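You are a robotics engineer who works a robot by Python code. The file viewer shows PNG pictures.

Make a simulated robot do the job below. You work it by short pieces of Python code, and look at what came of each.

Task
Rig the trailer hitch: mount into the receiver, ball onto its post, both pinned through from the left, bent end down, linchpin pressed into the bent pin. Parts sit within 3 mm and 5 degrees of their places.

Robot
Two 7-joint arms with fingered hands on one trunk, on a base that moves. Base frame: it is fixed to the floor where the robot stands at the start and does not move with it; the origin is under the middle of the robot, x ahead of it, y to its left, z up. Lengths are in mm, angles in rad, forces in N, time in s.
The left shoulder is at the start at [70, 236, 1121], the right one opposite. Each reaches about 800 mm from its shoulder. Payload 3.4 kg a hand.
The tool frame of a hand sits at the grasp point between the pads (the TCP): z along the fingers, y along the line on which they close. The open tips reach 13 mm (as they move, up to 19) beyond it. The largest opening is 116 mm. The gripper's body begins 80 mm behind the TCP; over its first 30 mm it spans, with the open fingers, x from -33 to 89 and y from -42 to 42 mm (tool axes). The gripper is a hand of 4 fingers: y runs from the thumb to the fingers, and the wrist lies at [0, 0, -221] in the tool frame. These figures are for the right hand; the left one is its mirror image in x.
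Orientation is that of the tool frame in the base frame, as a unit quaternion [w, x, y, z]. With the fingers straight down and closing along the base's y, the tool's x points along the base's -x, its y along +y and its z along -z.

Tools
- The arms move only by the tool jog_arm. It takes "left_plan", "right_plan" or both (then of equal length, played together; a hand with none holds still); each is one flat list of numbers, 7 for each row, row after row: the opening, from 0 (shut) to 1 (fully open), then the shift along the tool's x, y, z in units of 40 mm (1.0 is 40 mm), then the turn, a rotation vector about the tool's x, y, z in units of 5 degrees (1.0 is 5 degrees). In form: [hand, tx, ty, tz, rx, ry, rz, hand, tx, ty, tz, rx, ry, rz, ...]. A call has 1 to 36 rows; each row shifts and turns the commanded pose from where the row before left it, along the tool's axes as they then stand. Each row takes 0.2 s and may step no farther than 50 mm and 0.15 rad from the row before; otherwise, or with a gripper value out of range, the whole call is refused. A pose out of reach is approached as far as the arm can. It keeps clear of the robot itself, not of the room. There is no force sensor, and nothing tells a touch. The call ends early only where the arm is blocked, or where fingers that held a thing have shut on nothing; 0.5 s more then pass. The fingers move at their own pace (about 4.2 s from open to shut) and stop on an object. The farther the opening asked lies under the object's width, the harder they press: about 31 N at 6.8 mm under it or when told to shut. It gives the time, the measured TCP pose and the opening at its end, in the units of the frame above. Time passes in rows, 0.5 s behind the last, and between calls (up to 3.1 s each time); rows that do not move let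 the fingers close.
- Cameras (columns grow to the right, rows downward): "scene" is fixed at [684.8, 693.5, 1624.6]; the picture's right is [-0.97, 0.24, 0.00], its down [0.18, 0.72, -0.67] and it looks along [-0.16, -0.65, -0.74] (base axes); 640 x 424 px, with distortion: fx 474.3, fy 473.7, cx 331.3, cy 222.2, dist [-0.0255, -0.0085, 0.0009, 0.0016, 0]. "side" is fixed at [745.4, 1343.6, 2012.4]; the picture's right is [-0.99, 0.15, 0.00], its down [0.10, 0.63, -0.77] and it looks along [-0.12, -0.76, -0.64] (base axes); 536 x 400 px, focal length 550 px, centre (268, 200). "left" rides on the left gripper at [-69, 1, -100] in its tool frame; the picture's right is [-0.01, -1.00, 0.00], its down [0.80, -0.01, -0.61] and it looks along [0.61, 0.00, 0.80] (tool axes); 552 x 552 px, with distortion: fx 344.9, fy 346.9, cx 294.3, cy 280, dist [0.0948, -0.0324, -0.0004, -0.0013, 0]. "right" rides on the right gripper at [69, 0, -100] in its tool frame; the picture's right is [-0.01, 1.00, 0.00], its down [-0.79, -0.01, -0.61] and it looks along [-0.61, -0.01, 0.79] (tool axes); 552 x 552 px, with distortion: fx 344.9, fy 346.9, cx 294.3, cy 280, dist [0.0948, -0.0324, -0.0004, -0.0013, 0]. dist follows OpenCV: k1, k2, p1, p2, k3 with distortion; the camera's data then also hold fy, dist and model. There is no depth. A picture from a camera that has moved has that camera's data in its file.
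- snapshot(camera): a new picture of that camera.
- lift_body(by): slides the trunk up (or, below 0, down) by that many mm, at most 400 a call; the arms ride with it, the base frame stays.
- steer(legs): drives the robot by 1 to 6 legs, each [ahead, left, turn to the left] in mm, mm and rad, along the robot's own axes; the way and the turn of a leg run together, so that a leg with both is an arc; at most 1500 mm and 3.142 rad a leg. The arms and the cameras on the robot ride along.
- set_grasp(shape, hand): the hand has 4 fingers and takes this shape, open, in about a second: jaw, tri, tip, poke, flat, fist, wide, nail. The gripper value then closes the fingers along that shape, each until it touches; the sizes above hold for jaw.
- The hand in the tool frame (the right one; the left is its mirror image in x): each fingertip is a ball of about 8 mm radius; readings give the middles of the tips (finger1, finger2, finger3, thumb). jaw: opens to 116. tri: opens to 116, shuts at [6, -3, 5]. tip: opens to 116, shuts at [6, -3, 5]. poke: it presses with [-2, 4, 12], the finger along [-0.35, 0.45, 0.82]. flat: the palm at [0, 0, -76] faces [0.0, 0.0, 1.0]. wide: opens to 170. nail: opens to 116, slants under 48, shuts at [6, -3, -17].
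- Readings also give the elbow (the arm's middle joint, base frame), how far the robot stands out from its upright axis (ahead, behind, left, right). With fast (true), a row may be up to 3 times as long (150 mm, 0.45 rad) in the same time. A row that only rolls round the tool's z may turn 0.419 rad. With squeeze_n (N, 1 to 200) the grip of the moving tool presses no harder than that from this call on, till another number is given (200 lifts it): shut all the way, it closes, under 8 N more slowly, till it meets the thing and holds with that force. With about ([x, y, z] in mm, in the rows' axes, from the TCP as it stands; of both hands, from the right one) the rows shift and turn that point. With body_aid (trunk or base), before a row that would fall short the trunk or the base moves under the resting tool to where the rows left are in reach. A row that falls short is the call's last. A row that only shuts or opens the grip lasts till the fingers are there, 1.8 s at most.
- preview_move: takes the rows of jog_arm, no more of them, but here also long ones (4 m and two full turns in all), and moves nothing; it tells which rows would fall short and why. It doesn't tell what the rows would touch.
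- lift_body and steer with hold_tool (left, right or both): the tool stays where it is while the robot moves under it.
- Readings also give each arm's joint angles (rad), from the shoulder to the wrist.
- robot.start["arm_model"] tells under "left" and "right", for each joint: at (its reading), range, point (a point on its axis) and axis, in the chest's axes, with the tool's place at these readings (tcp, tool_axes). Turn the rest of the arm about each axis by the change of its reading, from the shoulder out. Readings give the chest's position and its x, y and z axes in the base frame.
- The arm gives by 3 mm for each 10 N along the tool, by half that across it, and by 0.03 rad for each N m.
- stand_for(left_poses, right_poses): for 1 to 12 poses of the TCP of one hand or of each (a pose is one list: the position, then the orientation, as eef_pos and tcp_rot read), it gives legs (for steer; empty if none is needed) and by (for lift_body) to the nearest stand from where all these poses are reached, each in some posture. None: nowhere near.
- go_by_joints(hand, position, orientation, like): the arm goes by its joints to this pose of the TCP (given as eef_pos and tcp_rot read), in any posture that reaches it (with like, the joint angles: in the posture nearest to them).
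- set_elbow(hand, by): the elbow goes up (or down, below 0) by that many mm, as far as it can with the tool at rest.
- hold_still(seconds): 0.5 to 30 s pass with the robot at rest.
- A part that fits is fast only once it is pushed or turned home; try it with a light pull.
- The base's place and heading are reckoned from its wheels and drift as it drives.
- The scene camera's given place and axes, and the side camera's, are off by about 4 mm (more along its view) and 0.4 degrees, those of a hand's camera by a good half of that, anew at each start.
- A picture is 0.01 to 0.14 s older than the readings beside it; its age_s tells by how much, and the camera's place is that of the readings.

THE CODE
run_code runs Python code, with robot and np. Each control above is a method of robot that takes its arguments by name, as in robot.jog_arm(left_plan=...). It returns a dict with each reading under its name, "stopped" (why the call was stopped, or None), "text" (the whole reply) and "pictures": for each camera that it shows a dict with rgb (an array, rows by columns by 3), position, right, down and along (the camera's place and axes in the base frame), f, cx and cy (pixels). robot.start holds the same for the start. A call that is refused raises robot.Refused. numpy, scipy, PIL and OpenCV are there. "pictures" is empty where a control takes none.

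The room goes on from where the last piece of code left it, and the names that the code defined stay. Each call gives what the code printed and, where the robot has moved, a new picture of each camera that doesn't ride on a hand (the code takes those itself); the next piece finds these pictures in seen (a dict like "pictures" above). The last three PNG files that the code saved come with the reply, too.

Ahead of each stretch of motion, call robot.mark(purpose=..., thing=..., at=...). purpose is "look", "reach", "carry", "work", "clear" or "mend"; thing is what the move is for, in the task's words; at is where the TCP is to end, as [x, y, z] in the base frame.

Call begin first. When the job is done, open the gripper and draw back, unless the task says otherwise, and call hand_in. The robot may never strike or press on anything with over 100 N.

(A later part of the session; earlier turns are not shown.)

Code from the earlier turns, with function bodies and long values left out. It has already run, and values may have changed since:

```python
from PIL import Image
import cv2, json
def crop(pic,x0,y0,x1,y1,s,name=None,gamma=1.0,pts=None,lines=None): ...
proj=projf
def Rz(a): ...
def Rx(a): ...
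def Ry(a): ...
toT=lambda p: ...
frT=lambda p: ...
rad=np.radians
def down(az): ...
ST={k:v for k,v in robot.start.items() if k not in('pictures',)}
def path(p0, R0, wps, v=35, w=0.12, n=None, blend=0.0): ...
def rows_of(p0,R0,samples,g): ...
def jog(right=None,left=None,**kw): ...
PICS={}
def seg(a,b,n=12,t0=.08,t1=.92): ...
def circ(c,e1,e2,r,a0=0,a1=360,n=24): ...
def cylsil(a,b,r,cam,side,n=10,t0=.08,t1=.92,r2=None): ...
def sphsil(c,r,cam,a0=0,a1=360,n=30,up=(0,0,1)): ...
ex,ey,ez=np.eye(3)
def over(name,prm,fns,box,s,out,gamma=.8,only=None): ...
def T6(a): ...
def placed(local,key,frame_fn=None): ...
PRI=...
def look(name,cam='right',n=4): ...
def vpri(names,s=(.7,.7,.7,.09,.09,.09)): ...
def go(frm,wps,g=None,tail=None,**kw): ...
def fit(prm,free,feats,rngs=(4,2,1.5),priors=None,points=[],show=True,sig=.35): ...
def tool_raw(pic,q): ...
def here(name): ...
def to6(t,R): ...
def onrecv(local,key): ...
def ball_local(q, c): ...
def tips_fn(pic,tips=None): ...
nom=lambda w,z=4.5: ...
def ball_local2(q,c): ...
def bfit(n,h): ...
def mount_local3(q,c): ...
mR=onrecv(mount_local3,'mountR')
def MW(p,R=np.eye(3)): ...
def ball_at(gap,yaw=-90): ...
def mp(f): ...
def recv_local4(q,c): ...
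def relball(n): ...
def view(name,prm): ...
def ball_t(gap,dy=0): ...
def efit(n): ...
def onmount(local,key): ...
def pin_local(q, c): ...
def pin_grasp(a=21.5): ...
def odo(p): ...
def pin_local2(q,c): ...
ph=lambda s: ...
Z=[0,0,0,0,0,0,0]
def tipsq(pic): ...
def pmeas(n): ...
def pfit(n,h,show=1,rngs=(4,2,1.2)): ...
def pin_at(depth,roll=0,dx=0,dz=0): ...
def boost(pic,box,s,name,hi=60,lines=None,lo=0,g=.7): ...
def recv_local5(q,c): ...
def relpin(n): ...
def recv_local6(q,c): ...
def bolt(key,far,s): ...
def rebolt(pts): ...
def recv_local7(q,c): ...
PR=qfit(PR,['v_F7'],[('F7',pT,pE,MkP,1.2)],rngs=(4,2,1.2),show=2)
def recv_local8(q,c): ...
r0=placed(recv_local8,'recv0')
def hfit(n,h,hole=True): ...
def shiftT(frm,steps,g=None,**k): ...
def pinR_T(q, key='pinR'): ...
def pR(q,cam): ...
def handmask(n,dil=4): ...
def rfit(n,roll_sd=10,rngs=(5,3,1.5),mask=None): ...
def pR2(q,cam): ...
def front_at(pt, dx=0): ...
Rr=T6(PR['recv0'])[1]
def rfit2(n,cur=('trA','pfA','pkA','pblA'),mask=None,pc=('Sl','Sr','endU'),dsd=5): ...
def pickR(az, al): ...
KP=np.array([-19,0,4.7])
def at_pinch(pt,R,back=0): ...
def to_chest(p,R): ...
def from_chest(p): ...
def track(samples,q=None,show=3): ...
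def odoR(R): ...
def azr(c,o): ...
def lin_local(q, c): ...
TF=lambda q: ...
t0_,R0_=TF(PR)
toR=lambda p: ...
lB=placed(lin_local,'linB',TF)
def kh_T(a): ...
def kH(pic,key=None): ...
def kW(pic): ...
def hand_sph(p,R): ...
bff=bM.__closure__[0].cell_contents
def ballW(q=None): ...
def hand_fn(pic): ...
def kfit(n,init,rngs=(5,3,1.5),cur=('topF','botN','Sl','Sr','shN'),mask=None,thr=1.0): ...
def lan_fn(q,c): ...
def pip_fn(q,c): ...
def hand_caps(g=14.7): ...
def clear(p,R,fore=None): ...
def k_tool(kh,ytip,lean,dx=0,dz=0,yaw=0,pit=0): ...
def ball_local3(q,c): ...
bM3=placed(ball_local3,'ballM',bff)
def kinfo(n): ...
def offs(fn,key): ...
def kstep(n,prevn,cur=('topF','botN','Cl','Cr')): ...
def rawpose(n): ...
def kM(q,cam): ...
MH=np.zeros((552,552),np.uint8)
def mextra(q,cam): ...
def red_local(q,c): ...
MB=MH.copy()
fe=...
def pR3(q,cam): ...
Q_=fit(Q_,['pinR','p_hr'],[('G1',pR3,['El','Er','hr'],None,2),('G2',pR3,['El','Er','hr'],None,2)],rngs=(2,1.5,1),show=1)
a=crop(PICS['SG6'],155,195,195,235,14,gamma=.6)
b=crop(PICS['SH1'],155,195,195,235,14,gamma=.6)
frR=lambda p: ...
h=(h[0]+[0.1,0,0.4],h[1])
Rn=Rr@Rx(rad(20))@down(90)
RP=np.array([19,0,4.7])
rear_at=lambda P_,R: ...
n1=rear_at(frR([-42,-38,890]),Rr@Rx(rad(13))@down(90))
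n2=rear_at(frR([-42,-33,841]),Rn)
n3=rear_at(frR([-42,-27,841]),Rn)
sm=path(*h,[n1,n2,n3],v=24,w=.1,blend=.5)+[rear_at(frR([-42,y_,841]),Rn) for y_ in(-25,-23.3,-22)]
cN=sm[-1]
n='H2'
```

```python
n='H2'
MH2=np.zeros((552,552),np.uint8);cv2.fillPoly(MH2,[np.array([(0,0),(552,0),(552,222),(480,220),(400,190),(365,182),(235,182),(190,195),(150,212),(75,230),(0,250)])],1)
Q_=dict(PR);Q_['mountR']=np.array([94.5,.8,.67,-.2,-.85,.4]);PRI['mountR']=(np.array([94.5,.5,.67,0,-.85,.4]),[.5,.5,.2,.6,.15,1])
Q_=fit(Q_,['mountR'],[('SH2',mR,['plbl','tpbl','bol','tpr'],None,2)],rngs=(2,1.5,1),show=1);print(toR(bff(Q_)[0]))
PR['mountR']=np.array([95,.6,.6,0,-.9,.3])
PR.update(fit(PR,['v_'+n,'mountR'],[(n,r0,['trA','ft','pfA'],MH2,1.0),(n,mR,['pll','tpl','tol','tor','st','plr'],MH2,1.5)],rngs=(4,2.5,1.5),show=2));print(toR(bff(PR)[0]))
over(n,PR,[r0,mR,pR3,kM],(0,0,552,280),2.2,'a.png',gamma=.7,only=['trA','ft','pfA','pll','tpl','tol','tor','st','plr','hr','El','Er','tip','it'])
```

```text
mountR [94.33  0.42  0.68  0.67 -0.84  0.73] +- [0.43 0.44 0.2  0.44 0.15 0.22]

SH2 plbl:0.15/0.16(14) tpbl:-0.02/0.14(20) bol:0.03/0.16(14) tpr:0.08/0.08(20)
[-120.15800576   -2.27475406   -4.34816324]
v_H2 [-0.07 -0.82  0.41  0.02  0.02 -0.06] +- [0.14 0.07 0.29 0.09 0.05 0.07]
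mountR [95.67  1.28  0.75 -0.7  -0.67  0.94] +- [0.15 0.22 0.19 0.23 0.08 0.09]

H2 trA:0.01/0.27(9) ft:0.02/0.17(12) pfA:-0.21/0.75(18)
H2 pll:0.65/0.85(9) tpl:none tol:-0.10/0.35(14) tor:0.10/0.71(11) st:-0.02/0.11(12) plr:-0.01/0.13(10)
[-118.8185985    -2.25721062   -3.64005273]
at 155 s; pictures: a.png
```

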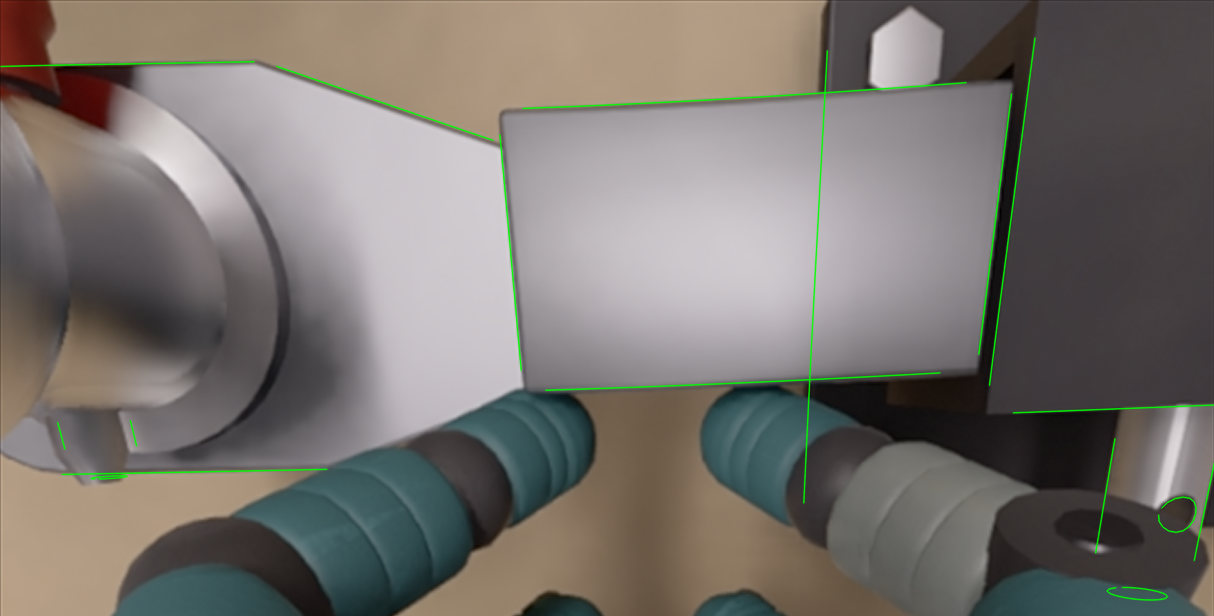

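```python
shiftT(cN,[[0,.9,0],[0,1.8,0]],0.125);cN=(cN[0]+Rr@[0,1.8,0],cN[1])
def mstep(n,pv):
    look(n,n=8);vpri([n],s=(1.,1.,1.,.09,.09,.09));look('S'+n,'scene',n=8);PR['v_'+n]=PR['v_'+pv].copy()
    print((Rr.T@(rawpose(n)[0]-cN[0])).round(2),ST['right_fingertips'])
    Q_=dict(PR);Q_['mountR']=np.array([94.5,.8,.67,-.2,-.85,.4])
    Q_=fit(Q_,['mountR'],[('S'+n,mR,['plbl','tpbl','bol','tpr'],None,2)],rngs=(2,1.5,1),show=1);print(toR(bff(Q_)[0]))
    PR['mountR']=np.array([95.3,.8,.67,-.3,-.8,.4])
    PR.update(fit(PR,['v_'+n,'mountR'],[(n,r0,['trA','ft'],MH2,1.0),(n,mR,['pll','tpl','tol','tor','st','plr'],MH2,1.5)],rngs=(5,3,1.5),show=2));print(toR(bff(PR)[0]))
    over(n,PR,[r0,mR,pR3,kM],(0,0,552,280),2.2,'a.png',gamma=.7,only=['trA','ft','pfA','pll','tpl','tol','tor','st','plr','hr','El','Er','tip','it'])
mstep('H3','H2')
```

```text
stopped: None | t 156.1 R [806.7, -218.1, 840.2] [-0.131, 0.647, 0.743, 0.113] w 14.0 q [1.44, 1.061, -1.628, 1.798, -1.449, 1.145, -2.271] elb [646.4, -545.8, 1099.1] base [282.5, -179.8, 0.329] chest [286.4, -178.4, 1119.2]
[-0.24 -3.12  0.98] [[19.2, 15.2, 5.2], [-18.7, 14.3, 5.8], [-19.2, -14.7, 5.6], [18.7, -15.7, 5.1]]
mountR [94.4   0.48  0.67  0.43 -0.85  0.58] +- [0.43 0.44 0.2  0.44 0.15 0.22]

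SH3 plbl:0.07/0.12(14) tpbl:-0.02/0.15(20) bol:0.03/0.15(14) tpr:0.05/0.07(20)
[-120.08915518   -1.67351685   -4.37022424]
v_H3 [ 0.1  -0.79 -0.32  0.04  0.03 -0.12] +- [0.17 0.07 0.37 0.09 0.08 0.07]
mountR [93.95  0.77  0.65 -0.84 -0.96  0.58] +- [0.19 0.22 0.19 0.23 0.1  0.09]

H3 trA:-0.00/0.17(9) ft:-0.01/0.16(12)
H3 pll:0.62/0.79(9) tpl:0.01/0.04(20) tol:-0.03/0.09(12) tor:-0.03/0.56(9) st:none plr:0.11/0.30(10)
[-120.5318769    -1.43671859   -4.8087767 ]
at 156 s; pictures: scene, side, a.png
```

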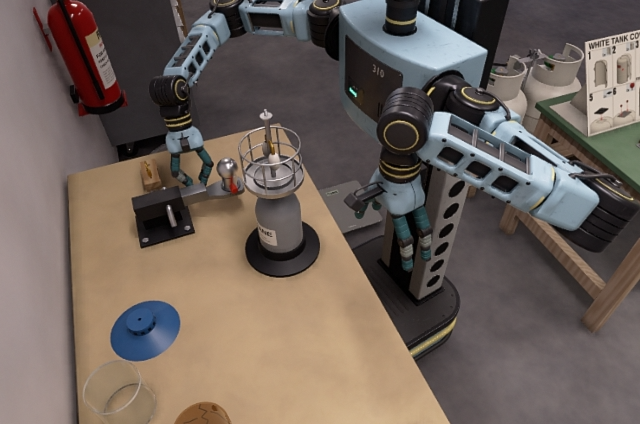

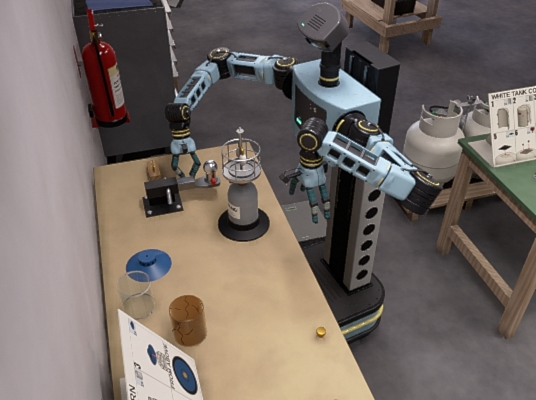

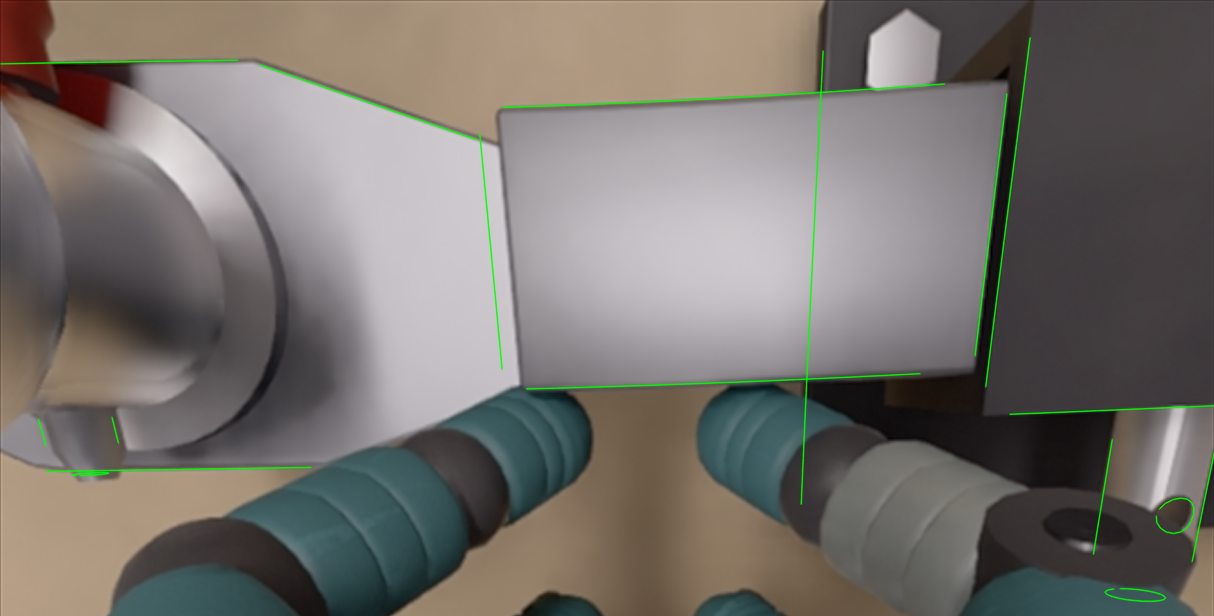

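```python
shiftT(cN,[[0,1.1,0],[0,2.2,0]],0.125);cN=(cN[0]+Rr@[0,2.2,0],cN[1])
mstep('H4','H3')
```

```text
stopped: None | t 157.0 R [805.4, -217.0, 839.7] [-0.131, 0.648, 0.742, 0.112] w 14.8 q [1.44, 1.058, -1.628, 1.799, -1.452, 1.147, -2.26] elb [647.6, -538.8, 1099.1] base [282.5, -179.8, 0.329] chest [285.9, -179.8, 1119.2]
[-0.72 -3.82 -0.04] [[18.5, 16.1, 5.5], [-18.7, 14.3, 5.8], [-19.2, -14.7, 5.6], [18.3, -15.4, 3.9]]
mountR [94.6   0.43  0.67  0.51 -0.86  0.11] +- [0.43 0.44 0.2  0.44 0.15 0.22]

SH4 plbl:0.11/0.10(14) tpbl:-0.09/0.12(20) bol:0.14/0.18(14) tpr:0.06/0.08(20)
[-119.89866488    0.05375882   -4.42352118]
v_H4 [-0.2  -1.29  0.89  0.03  0.07 -0.1 ] +- [0.16 0.07 0.36 0.09 0.08 0.07]
mountR [95.89  1.03  0.72 -1.11 -0.97  0.28] +- [0.18 0.22 0.19 0.22 0.1  0.09]

H4 trA:0.02/0.23(9) ft:0.02/0.19(12)
H4 pll:0.18/0.14(6) tpl:none tol:-0.06/0.35(13) tor:-0.25/0.62(11) st:-0.02/0.18(12) plr:0.06/0.29(13)
[-118.59963152   -0.06562909   -4.78434596]
at 157 s; pictures: scene, side, a.png
```

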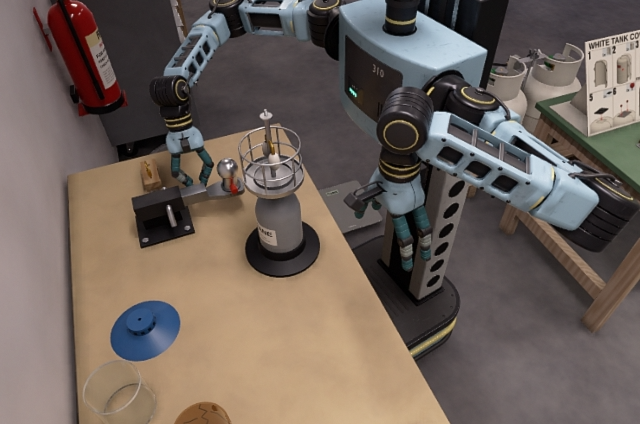

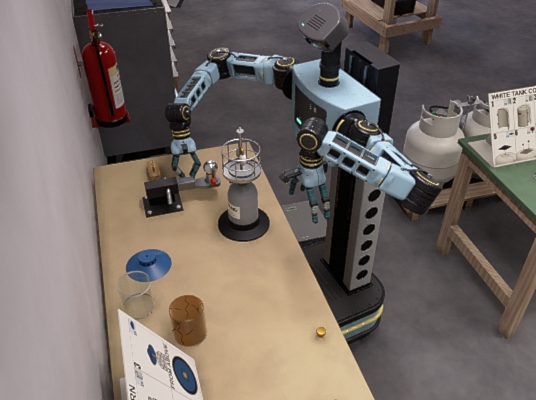

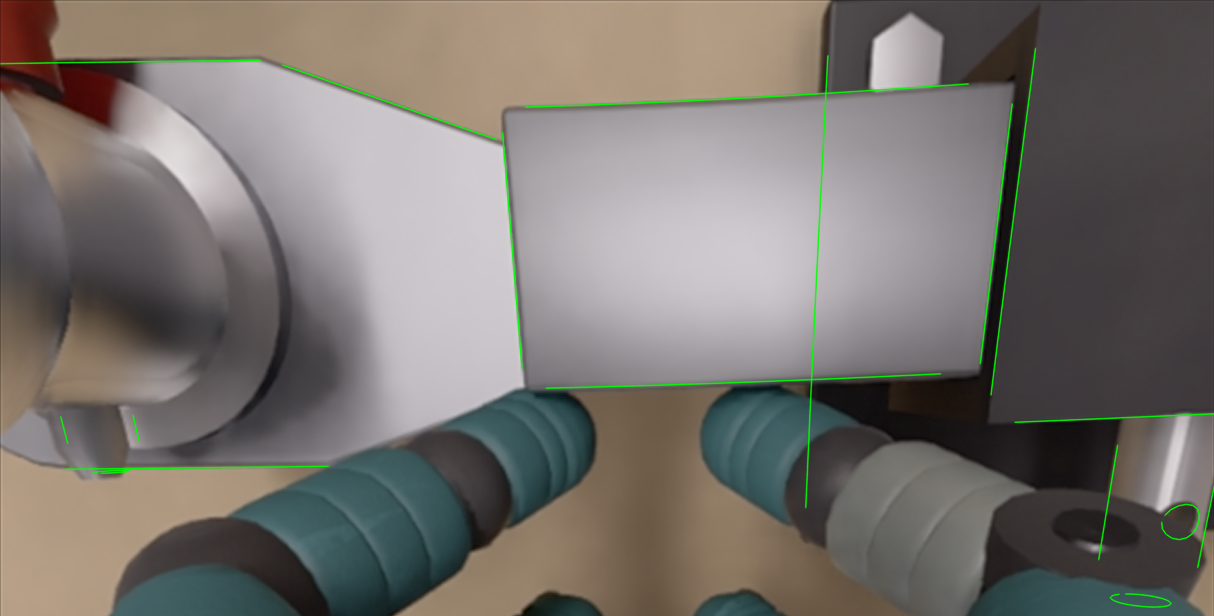

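```python
Rl=Rr@Rx(rad(-7))@down(90)
lpt=t0_+R0_@(PR['linB'][:3]+[0,0,13]);print(toT(lpt))
a1=rear_at(frR([-42,-40,846]),Rn);a2=rear_at(frR([-10,-95,868]),Rr@Rx(rad(10))@down(90));a3=rear_at(lpt+[0,0,52],Rl);a4=rear_at(lpt+[0,0,30],Rl)
sm=path(*cN,[a1,a2,a3,a4],v=26,w=.1,blend=.6)
for s_ in sm: print(toT(s_[0]+s_[1]@RP),toT(s_[0]+s_[1]@KP))
robot.mark(purpose='reach',thing='linchpin',at=odo(rear_at(lpt,Rl)[0]))
jog(rows_of(*cN,sm,[0.125,0.125,0.125]+[0.22]*(len(sm)-3)))
n='J1';look(n,n=8);vpri([n],s=(1.,1.,1.,.09,.09,.09));look('SJ1','scene',n=8)
over(n,PR,[lB,tips_fn(n)],(170,90,420,340),4,'a.png',gamma=.7)
Q_=dict(PR);Q_['mountR']=np.array([94.5,.8,.67,-.2,-.85,.4])
Q_=fit(Q_,['mountR'],[('S'+n,mR,['plbl','tpbl','bol','tpr'],None,2)],rngs=(2,1.5,1),show=1);print(toR(bff(Q_)[0]))
```

```text
[  64.5 -161.6  805.2]
[-42.5 -25.5 842.8] [-42.5 -61.3 829.8]
[-39.8 -41.4 847.2] [-39.8 -77.3 834.8]
[-30.4 -60.5 854.4] [-30.4 -97.  843.8]
[-19.6 -79.1 861.8] [ -19.6 -116.1  853.4]
[ -7.  -96.8 866.4] [  -7.  -134.3  860.3]
[   9.7 -112.6  865. ] [   9.7 -150.4  861.5]
[  27.1 -128.   862.5] [  27.1 -166.   861.5]
[  44.5 -143.6  860. ] [  44.5 -181.5  861.6]
[  59.8 -157.3  855. ] [  59.8 -195.1  859. ]
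[  64.5 -161.6  843.3] [  64.5 -199.3  847.9]
[  64.5 -161.6  835.2] [  64.5 -199.3  839.8]
stopped: None | t 160.3 R [932.4, -340.1, 842.3] [0.043, 0.654, 0.754, -0.04] w 24.8 q [1.55, 0.827, -1.724, 1.204, -1.621, 1.475, -2.569] elb [679.3, -487.4, 1111.2] base [282.5, -179.7, 0.329] chest [286.1, -177.6, 1120.0]
mountR [94.45  0.43  0.67  0.74 -0.86  0.33] +- [0.43 0.44 0.2  0.44 0.15 0.22]

SJ1 plbl:0.11/0.12(14) tpbl:-0.07/0.13(20) bol:0.10/0.09(14) tpr:0.09/0.11(20)
[-120.05352591   -0.76679925   -4.40141683]
at 160 s; pictures: scene, side, a.png
```

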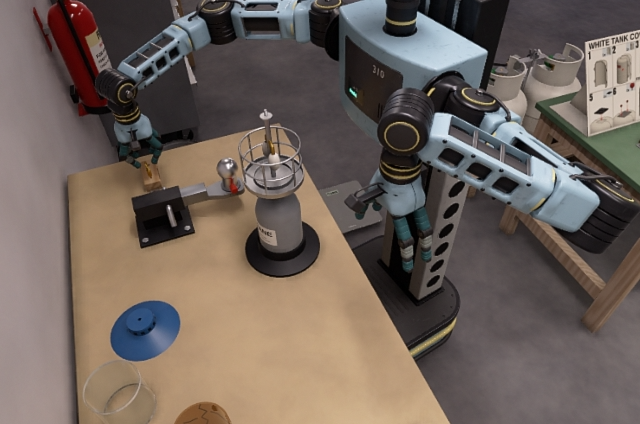

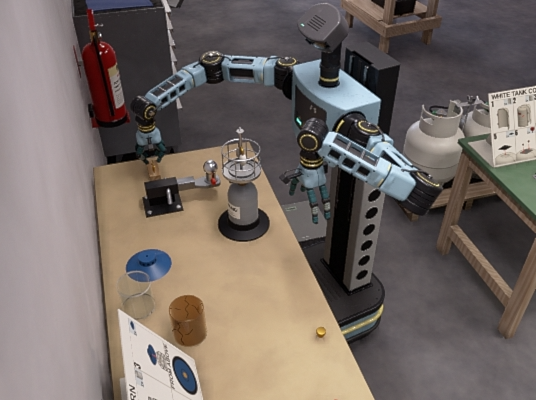

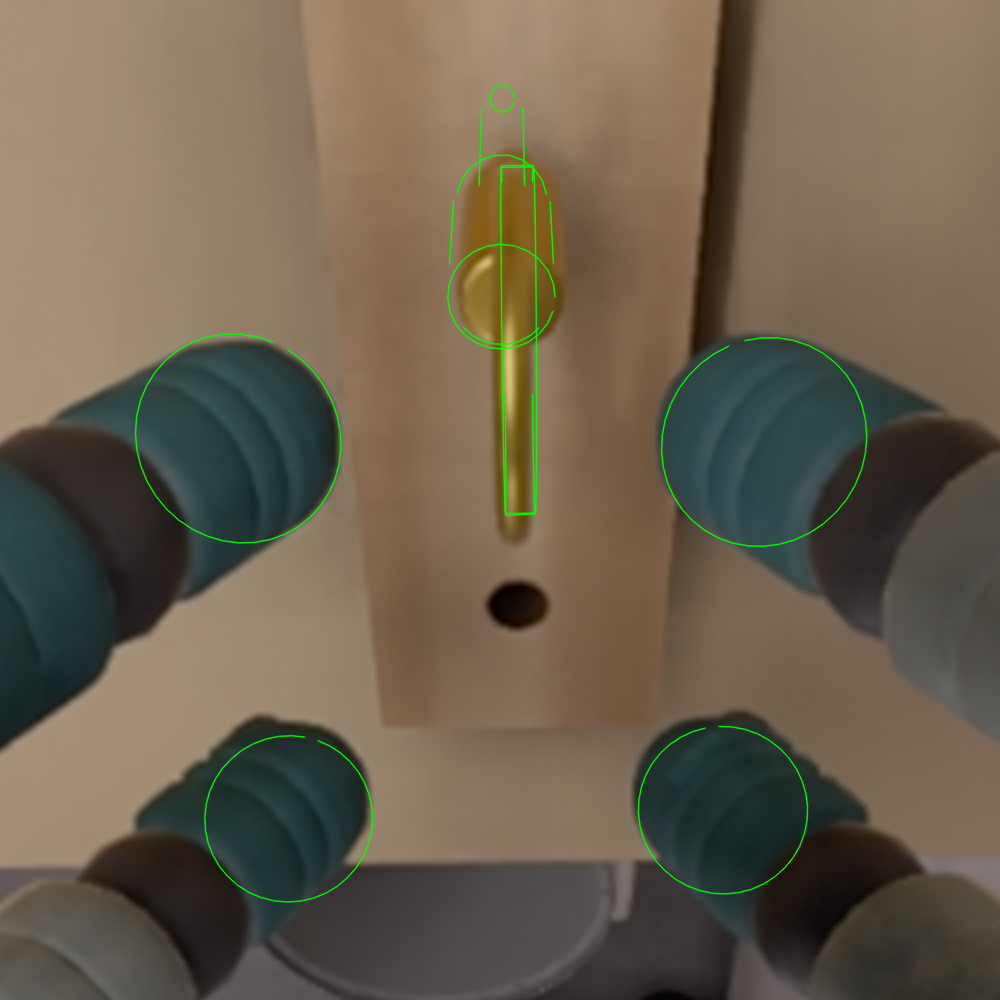

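```python
PR.update(l_rx=0.,l_rz=31.5,l_R=14.2);PR['v_J1']=np.array([-.9,0,0,0,0,0.])
PRI['linB']=(PR['linB'].copy(),[.5,.5,.5,.7,.7,5]);PRI['l_rx']=(0,.3)
fe=[('G1',lB,['Hl','Hr']),('G2',lB,['Hl','Hr','topF','Ro','Ri']),('G3',lB,['Hl','Hr','topF','botN','sl','sr','Ro','Ri']),('J1',lB,['Hl','Hr','top','botN'],None,2)]
PR.update(fit(PR,['v_J1','linB','l_r','l_h','l_rx','l_rz','l_R','l_w'],fe,rngs=(2.5,1.5,1.2),show=2))
ims=[over('J1',PR,[lB],(260,110,335,230),4,None),over('G2',PR,[lB],(260,70,330,190),4,None),over('G3',PR,[lB],(175,160,245,280),4,None)]
Image.fromarray(np.hstack(ims)).save('b.png')
tl_,Rl_=T6(PR['linB']);lpt=t0_+R0_@(tl_+Rl_@[0,0,13]);h=here('J1')
go(h,[rear_at(lpt,Rl)],0.22,n=5)
n='J2';look(n,n=8);vpri([n],s=(1.,1.,1.,.09,.09,.09));PR['v_J2']=PR['v_J1'].copy();PRI['v_J2']=(PR['v_J1'].copy(),[.7,.7,.5,.09,.09,.09])
PR.update(fit(PR,['v_J2'],[(n,lB,['Hl','Hr','top','botN'],None,2)],rngs=(3,1.5,1.2),show=2))
over(n,PR,[lB,tips_fn(n)],(170,90,420,340),4,'a.png',gamma=.7)
h=here(n);print('head in tool',(h[1].T@(lpt-h[0])).round(2),ST['right_fingertips'])
```

```text
v_J1 [-0.94  0.08  0.51 -0.03  0.03  0.  ] +- [0.1  0.3  0.61 0.09 0.09 0.09]
linB [  65.17 -161.77  -40.88    0.21   -0.17    0.31] +- [0.06 0.07 0.13 0.15 0.15 0.18]
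l_r 4.8 +- [0.03]; l_h 21.08 +- [0.16]; l_rx -0.03 +- [0.1]; l_rz 31.97 +- [0.15]; l_R 13.54 +- [0.03]; l_w 1.42 +- [0.02]; 
G1 Hl:-0.07/0.09(10) Hr:-0.04/0.21(10)
G2 Hl:0.17/0.29(6) Hr:-0.11/0.13(9) topF:-0.29/0.25(8) Ro:-0.01/0.17(36) Ri:-0.04/0.31(35)
G3 Hl:-0.14/0.30(10) Hr:0.14/0.07(10) topF:0.08/0.26(8) botN:0.01/0.21(10) sl:0.17/0.12(3) sr:0.50/0.00(1) Ro:0.02/0.20(39) Ri:0.02/0.30(36)
J1 Hl:0.03/0.17(10) Hr:0.17/0.43(10) top:0.36/0.46(19) botN:-0.24/0.42(9)
stopped: None | t 161.7 R [932.5, -337.6, 811.2] [0.047, 0.65, 0.757, -0.04] w 24.8 q [1.494, 0.805, -1.737, 1.18, -1.642, 1.408, -2.569] elb [682.5, -481.3, 1099.6] base [282.5, -179.7, 0.329] chest [286.2, -177.6, 1120.0]
v_J2 [-0.35 -0.16  0.29 -0.02  0.   -0.  ] +- [0.05 0.19 0.34 0.09 0.08 0.09]

J2 Hl:-0.19/0.15(10) Hr:0.19/0.32(10) top:0.23/0.70(13) botN:-0.05/0.35(9)
head in tool [18.2   0.41  3.94] [[18.5, 21.0, 5.7], [-18.5, 21.0, 4.9], [-19.5, -20.8, 5.3], [19.1, -20.8, 5.9]]
at 162 s; pictures: scene, side, b.png, a.png
```

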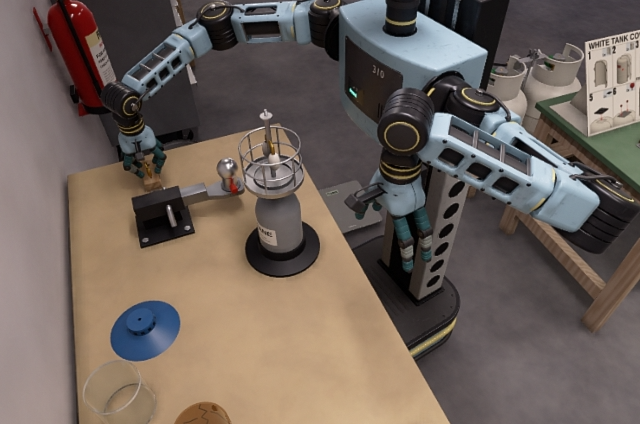

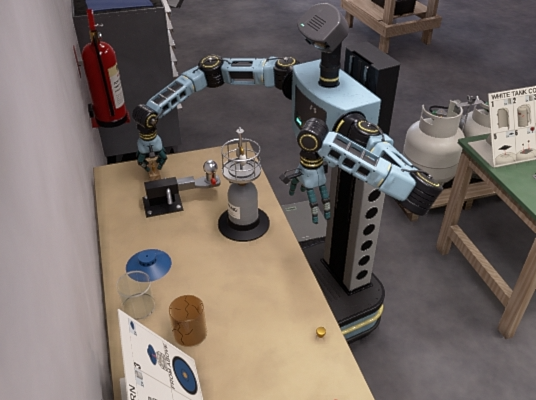

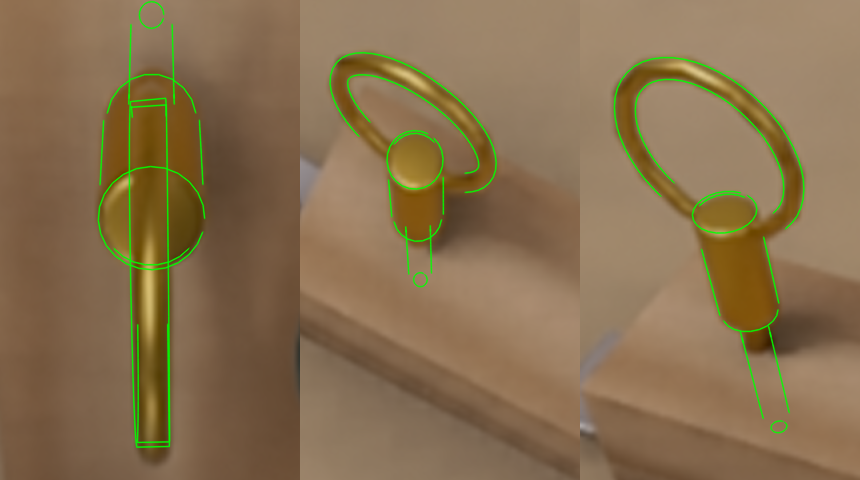

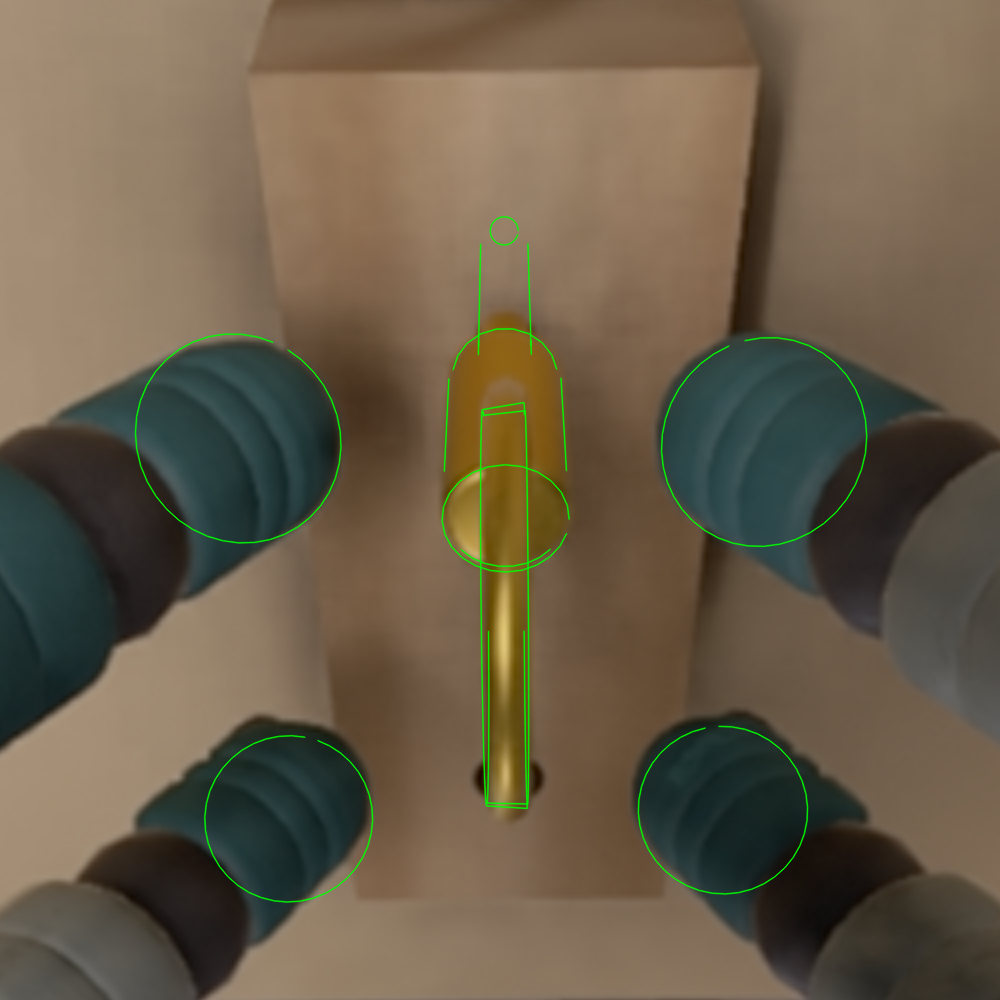

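```python
jog(np.vstack([[0.16,-0.7/40,0.5/40,-0.8/40,0,0,0],Z]),squeeze_n=30)
n='J3';look(n,n=8);vpri([n]);PR['v_J3']=PR['v_J2'].copy()
over(n,PR,[lB,tips_fn(n)],(170,90,420,340),4,'a.png',gamma=.7)
h=here(n);print('head in tool',(h[1].T@(lpt-h[0])).round(2),ST['right_fingertips'])
```

```text
stopped: None | t 164.0 R [933.9, -337.8, 810.6] [0.047, 0.65, 0.757, -0.039] w 8.2 q [1.494, 0.803, -1.735, 1.171, -1.642, 1.408, -2.574] elb [682.0, -481.6, 1101.6] base [282.5, -179.7, 0.329] chest [286.3, -177.5, 1120.0]
head in tool [18.8  -0.97  3.48] [[19.6, 8.6, 3.2], [-19.4, 4.2, 4.1], [-19.0, -5.5, 4.0], [18.8, -9.6, 2.3]]
at 164 s; pictures: scene, side, a.png
```

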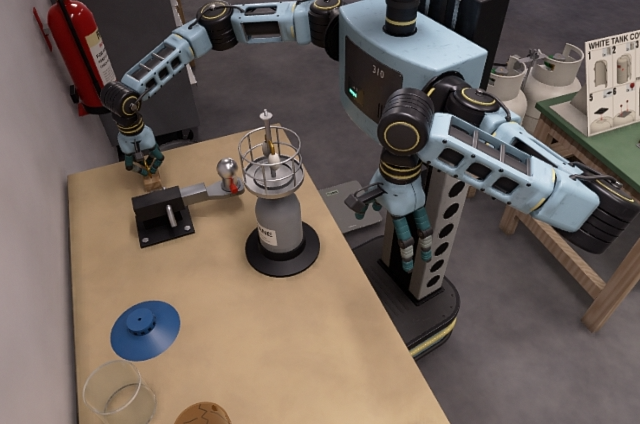

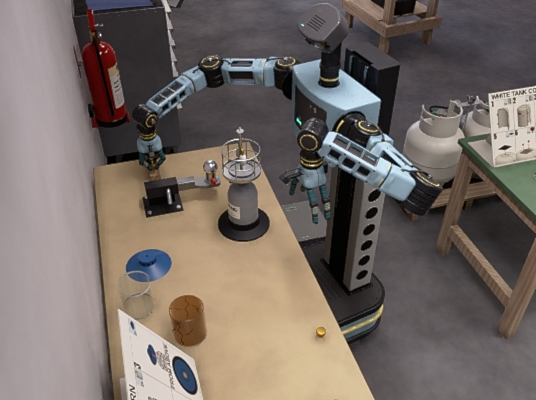

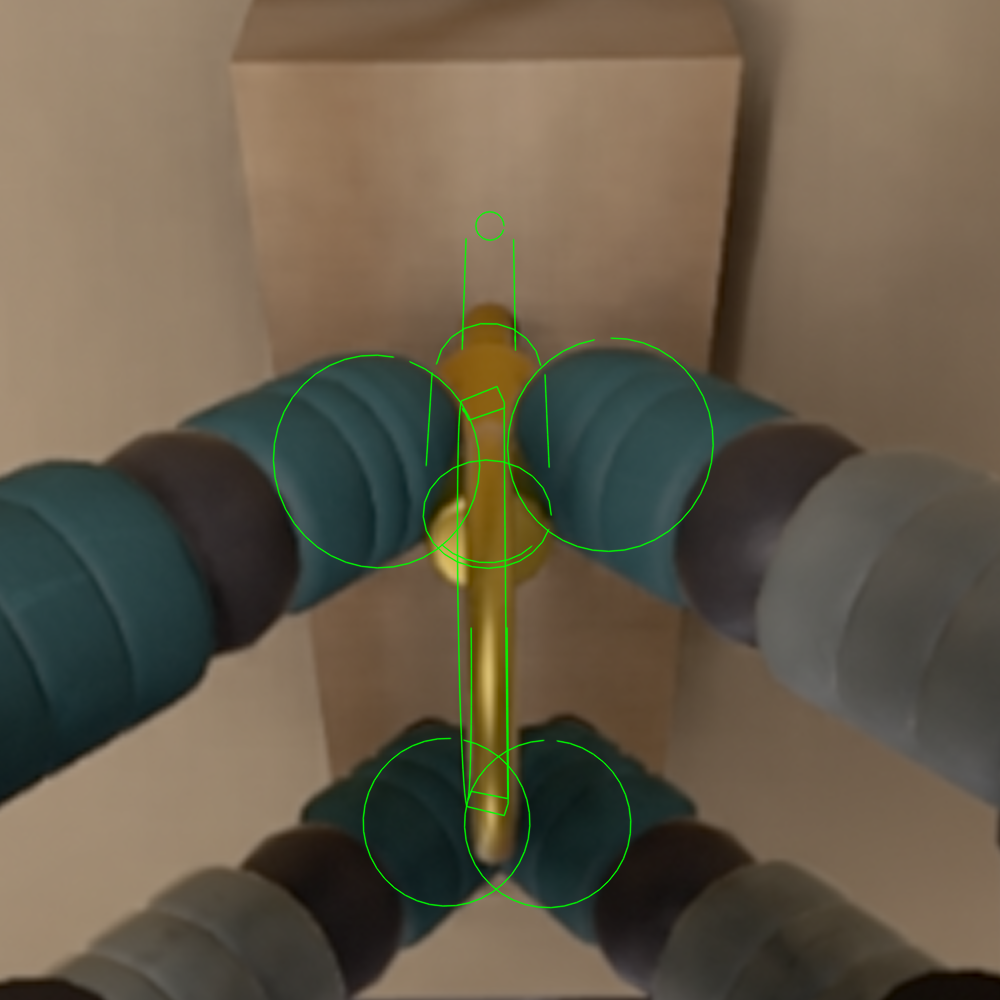

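```python
robot.mark(purpose='carry',thing='linchpin',at=odo(frT([35,-56,860])))
shiftT(h,[[0,0,3],[0,0,9],[0,0,17],[0,0,28],[0,0,43],[-2,6,62],[-5,18,78]],0)
n='J4';look(n,n=8);vpri([n]);PR['v_J4']=PR['v_J2'].copy();look('SJ4','scene',n=8)
crop(PICS[n],235,115,355,315,5,'a.png',gamma=.7);print(ST['right_fingertips'])
uv=proj(view('SJ4',PR),(here(n)[0]+here(n)[1]@RP)[None])[0]
crop(PICS['SJ4'],uv[0]-25,uv[1]-25,uv[0]+25,uv[1]+25,14,'b.png',gamma=.7);
```

```text
stopped: None | t 165.9 R [926.0, -319.9, 889.8] [0.047, 0.65, 0.757, -0.039] w 8.2 q [1.649, 0.819, -1.724, 1.262, -1.592, 1.562, -2.525] elb [681.4, -484.1, 1131.3] base [282.4, -179.7, 0.329] chest [286.1, -177.3, 1120.4]
[[19.6, 8.6, 3.2], [-19.4, 4.2, 4.1], [-19.0, -5.5, 4.0], [18.8, -9.6, 2.3]]
at 166 s; pictures: scene, side, a.png, b.png
```

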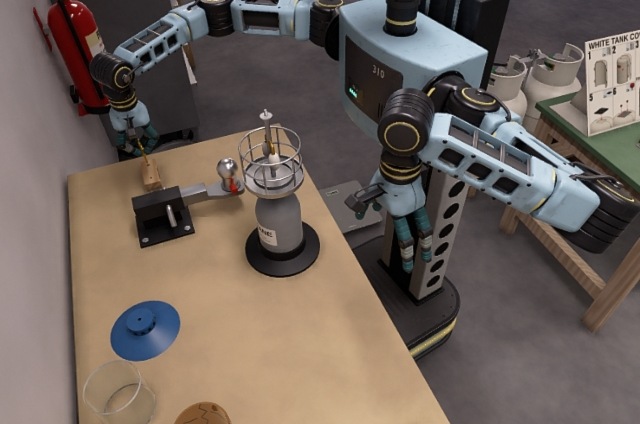

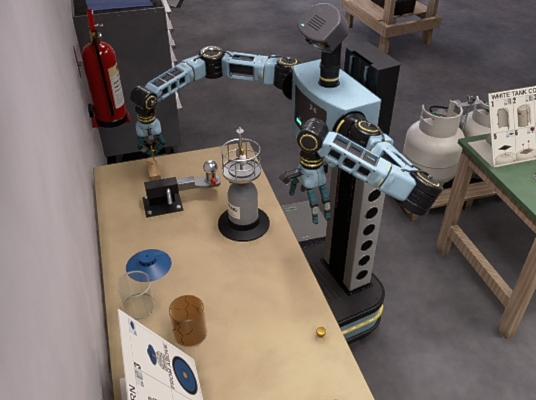

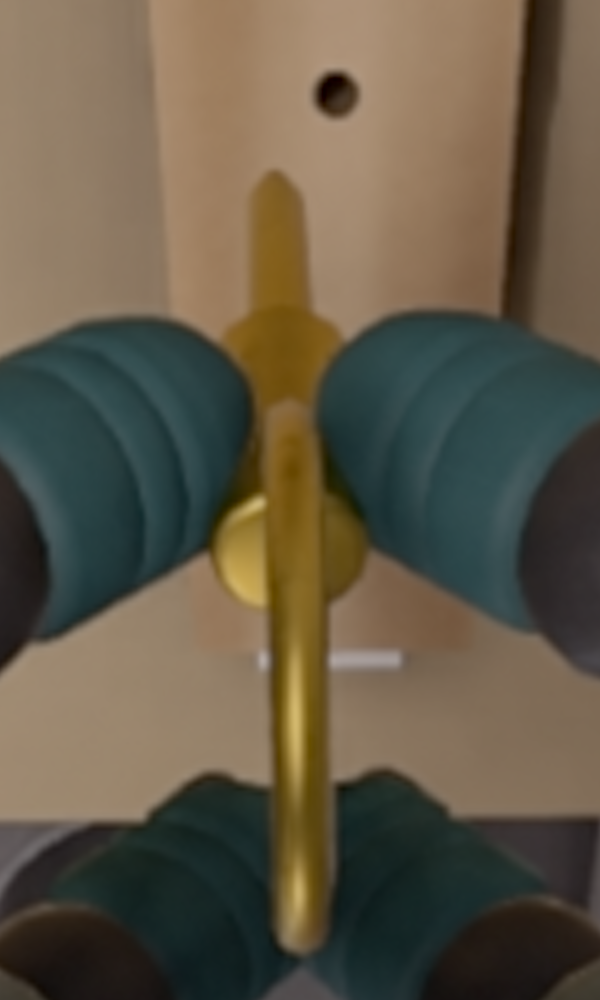

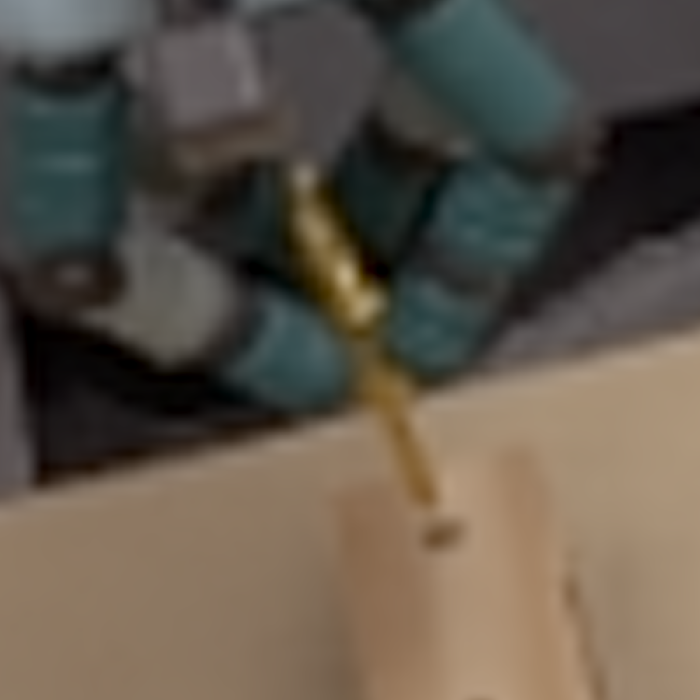

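```python
lin_base=lin_local
def lin2(q,c):
    C=lin_base(q,c);rs,L,tl,tr=q['l_sr'],q['l_L'],q['l_tl'],q['l_tr'];a=azr(c,[0,0,0])
    for k,n_ in((1,'l'),(-1,'r')):
        C['S'+n_]=cylsil([0,0,-11],[0,0,-L+tl+.5],rs,c,k,14,0,1)
        d=np.array([c[0],c[1],0.]);D=np.linalg.norm(d);d/=D;e=np.cross(-ez,d);za=-L-tr*tl/(rs-tr);cs=np.clip((rs-tr)/tl*(c[2]-za)/D,-1,1);o=cs*d+k*np.sqrt(1-cs*cs)*e
        C['T'+n_]=seg(np.array([0,0,-L+tl])+rs*o,np.array([0,0,-L])+tr*o,4,.1,.85)
        C['t'+n_]=circ([0,0,q['l_h']-.4],ex,ey,q['l_r']-.15,a+k*95,a+k*145,6)
    C['tip']=circ([0,0,-L],ex,ey,tr);C['tipN']=circ([0,0,-L],ex,ey,tr,a-20,a+20,3)
    C['botM']=circ([0,0,.3],ex,ey,q['l_r']-.15,a-55,a+55,12)
    cen=np.array([q['l_rx'],0,q['l_rz']]);d=(c-cen)[1:];D=np.linalg.norm(d);a0=np.arctan2(d[1],d[0]);Ro_=q['l_R']+q['l_w']
    for k,n_ in((1,'A'),(-1,'B')):
        an=a0+k*np.arccos(Ro_/D);rd=np.array([0,np.cos(an),np.sin(an)]);C['R'+n_]=circ(cen+(q['l_R']+q['l_d'+n_])*rd,rd,ex,q['l_w'],-35,35,5)
    return C
def lh_T(a):
    R=Ry(rad(-a[3]))@Rx(rad(a[4]))@np.array([[0,1,0],[1,0,0],[0,0,-1.]])@Rz(rad(a[5]))
    return np.array(a[:3])-13*R[:,2],R
def lH(pic):
    def fn(q,cam):
        p,R=tool_raw(pic,q);t,Rk=lh_T(q['l'+pic]);t,Rk=p+R@t,R@Rk
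        return {k:v@Rk.T+t for k,v in lin2(q,Rk.T@(cam-t)).items()}
    return fn
def lW(pic):
    p,R=here(pic);t,Rk=lh_T(PR['l'+pic]);return p+R@t,R@Rk
print((Rr.T@Rl@lh_T([0,0,0,7,0,0])[1]).round(3))
lB2=placed(lin2,'linB',TF)
PR.update(l_L=30.,l_tl=5.,l_tr=.7,l_dA=0.,l_dB=0.);PRI.update(l_L=(30,4),l_tl=(5,1.5),l_tr=(.7,.3))
PR.update(fit(PR,['l_dA','l_dB'],[('J2',lB2,['RA','RB'],None,1.5),('J1',lB2,['RA','RB'],None,1.5)],rngs=(3,2,1.2)))
PR['lJ4']=np.array([19,-.6,0.6,7.5,0,0]);PRI['lJ4']=(PR['lJ4'].copy(),[.4,1,2,1.5,2,3])
PR['lJ3']=PR['lJ4'].copy();PRI['lJ3']=(PR['lJ4'].copy(),[.4,1,2,1,2,3])
PR.update(fit(PR,['lJ3'],[('J3',lH('J3'),['tl','tr','botM','RA','RB'],None,1.2)],rngs=(4,2,1.2)))
PR.update(fit(PR,['lJ4'],[('J4',lH('J4'),['Sl','Sr','tl','tr','botM','RA','RB'],None,1.2)],rngs=(4,2,1.2)))
PR['oS4']=np.zeros(3);PRI['oS4']=(np.zeros(3),[1.5,1.5,1.5])
PR.update(fit(PR,['lJ4','l_L','l_tl','l_tr','l_sr'],[('J4',lH('J4'),['Sl','Sr','tl','tr','botM','RA','RB','Tl','Tr','tipN'],None,1.2)],rngs=(4,2,1.2)))
a=over('J4',PR,[lH('J4')],(265,135,320,315),6,None,gamma=.7,only=['Sl','Sr','tl','tr','botM','RA','RB','Tl','Tr','tipN']);b=over('SJ4',PR,[lH('J4')],(uv[0]-15,uv[1]-20,uv[0]+15,uv[1]+25),24,None,gamma=.7,only=['Sl','Sr','tip','top','RA','RB','botM'])
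Image.fromarray(np.hstack([a[:1078],b[:1078]])).save('a.png')
```

```text
[[ 1.     0.     0.   ]
 [-0.     0.97   0.242]
 [ 0.    -0.242  0.97 ]]
l_dA 0.27 +- [0.06]; l_dB 0.57 +- [0.05]; 
J2 RA:none RB:-0.12/0.23(5)
J1 RA:-0.00/0.14(5) RB:0.97/0.10(2)
lJ3 [19.09 -0.91 -0.39  9.39  1.4  -0.25] +- [0.12 0.09 0.18 0.25 0.4  0.44]

J3 tl:0.03/0.38(3) tr:0.16/0.59(3) botM:0.70/0.95(3) RA:-0.03/0.38(5) RB:0.07/0.23(5)
lJ4 [19.63 -0.5   1.66  3.68  1.87 -1.06] +- [0.29 0.07 0.63 0.42 0.14 2.14]

J4 Sl:-0.13/0.14(13) Sr:0.13/0.21(12) tl:0.34/0.00(1) tr:0.38/0.28(2) botM:-0.04/0.32(10) RA:none RB:0.04/0.00(1)
lJ4 [19.51 -0.92  2.33  4.13  1.11  0.16] +- [0.34 0.06 0.66 0.52 0.12 2.99]
l_L 29.89 +- [4.]; l_tl 5.02 +- [1.5]; l_tr 0.7 +- [0.3]; l_sr 2.39 +- [0.03]; 
J4 Sl:-0.04/0.22(13) Sr:0.05/0.24(13) tl:0.10/0.78(3) tr:-0.09/0.44(2) botM:-0.08/0.25(12) RA:-0.07/0.00(1) RB:none Tl:none Tr:none tipN:none
at 166 s; pictures: a.png
```

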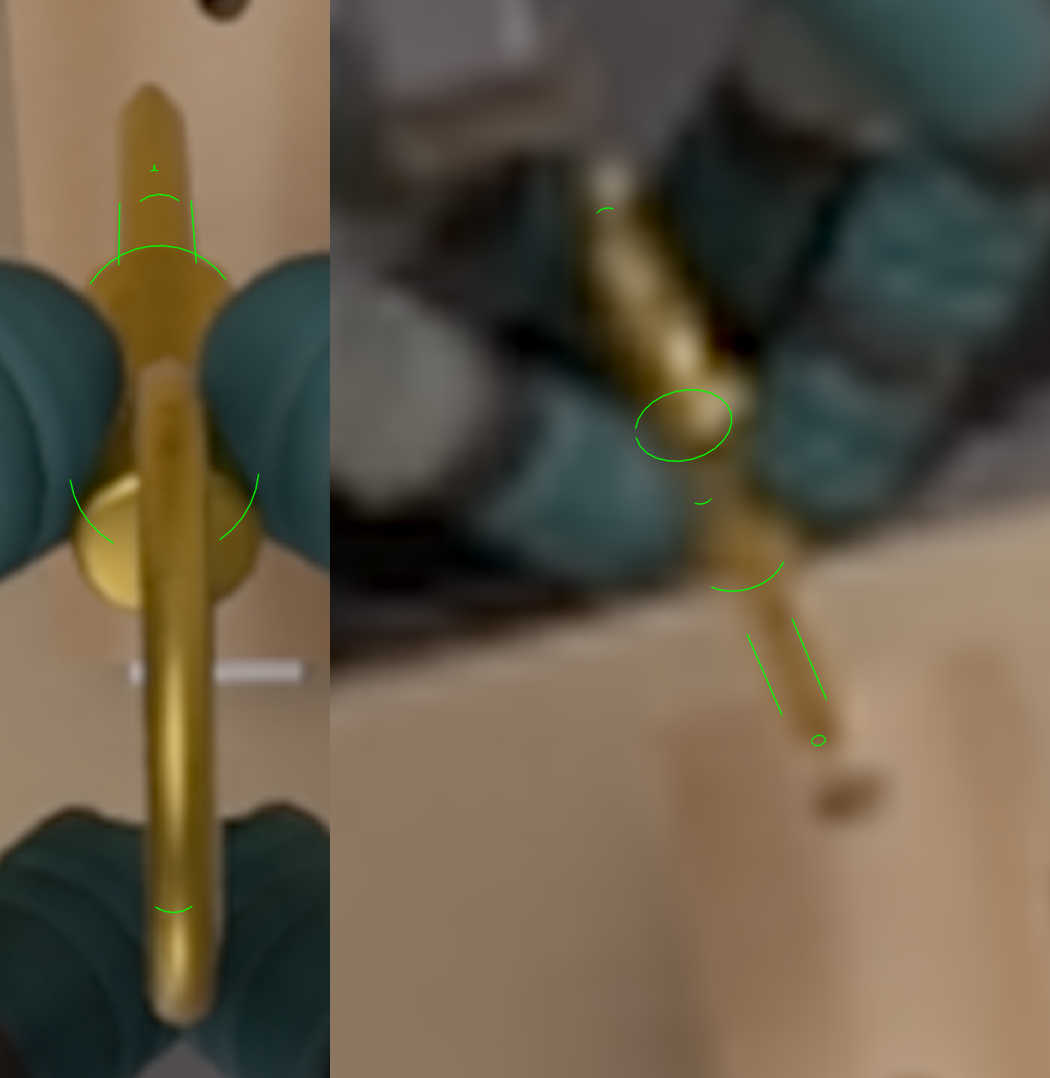

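```python
def lh_T(a):
    R=Ry(rad(a[3]))@Rx(rad(a[4]))@np.array([[0,1,0],[1,0,0],[0,0,-1.]])@Rz(rad(a[5]))
    return np.array(a[:3])-13*R[:,2],R
print((Rr.T@Rl@lh_T([0,0,0,7,0,0])[1]).round(3))
PR.update(l_L=31.,l_tl=5.,l_tr=.7,l_dA=0.3,l_dB=0.5,l_sr=2.35)
PR['lJ4']=np.array([19,-.6,0.6,7.5,0.5,0]);PRI['lJ4']=(PR['lJ4'].copy(),[.4,1,2,1.5,2,3])
PR['lJ3']=PR['lJ4'].copy();PRI['lJ3']=(PR['lJ4'].copy(),[.4,1,2,1,2,3])
PR.update(fit(PR,['lJ3'],[('J3',lH('J3'),['tl','tr','botM','RA','RB'],None,1.2)],rngs=(4,2,1.2)))
PR['lJ4']=PR['lJ3'].copy()
PR.update(fit(PR,['lJ4'],[('J4',lH('J4'),['Sl','Sr','tl','tr','botM','RA','RB'],None,1.2)],rngs=(4,2,1.2)))
PR.update(fit(PR,['lJ4','l_L','l_tl','l_tr','l_sr'],[('J4',lH('J4'),['Sl','Sr','tl','tr','botM','RA','RB','Tl','Tr','tipN'],None,1.2)],rngs=(4,2,1.2)))
a=over('J4',PR,[lH('J4')],(265,135,320,315),6,None,gamma=.7,only=['Sl','Sr','tl','tr','botM','RA','RB','Tl','Tr','tipN']);b=over('SJ4',PR,[lH('J4')],(uv[0]-15,uv[1]-20,uv[0]+15,uv[1]+25),24,None,gamma=.7,only=['Sl','Sr','tip','top','RA','RB','botM'])
Image.fromarray(np.hstack([a[:1078],b[:1078]])).save('a.png')
```

```text
[[ 1.  0. -0.]
 [-0.  1. -0.]
 [ 0. -0.  1.]]
lJ3 [18.47 -0.83  0.04  6.44  0.85 -0.84] +- [0.29 0.04 0.52 0.57 0.28 1.17]

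J3 tl:0.38/0.47(5) tr:-0.09/0.33(6) botM:0.01/0.13(12) RA:-0.00/0.11(5) RB:none
lJ4 [18.42 -0.76  0.03  6.02  1.56 -0.31] +- [0.17 0.04 0.31 0.32 0.1  0.85]

J4 Sl:0.38/0.11(14) Sr:-0.70/0.12(14) tl:0.36/0.28(4) tr:-0.03/0.20(6) botM:-0.03/0.17(12) RA:-0.07/0.06(5) RB:-0.05/0.00(1)
lJ4 [18.49 -0.75 -0.07  5.97  1.49 -0.06] +- [0.17 0.04 0.31 0.32 0.08 0.83]
l_L 29.55 +- [0.73]; l_tl 4.59 +- [0.62]; l_tr 0.76 +- [0.24]; l_sr 2.15 +- [0.03]; 
J4 Sl:-0.04/0.11(14) Sr:-0.04/0.09(14) tl:0.39/0.32(4) tr:-0.02/0.20(6) botM:0.01/0.19(12) RA:-0.01/0.08(5) RB:-0.07/0.00(1) Tl:0.11/0.07(4) Tr:0.19/0.05(4) tipN:0.07/0.05(3)
at 166 s; pictures: a.png
```

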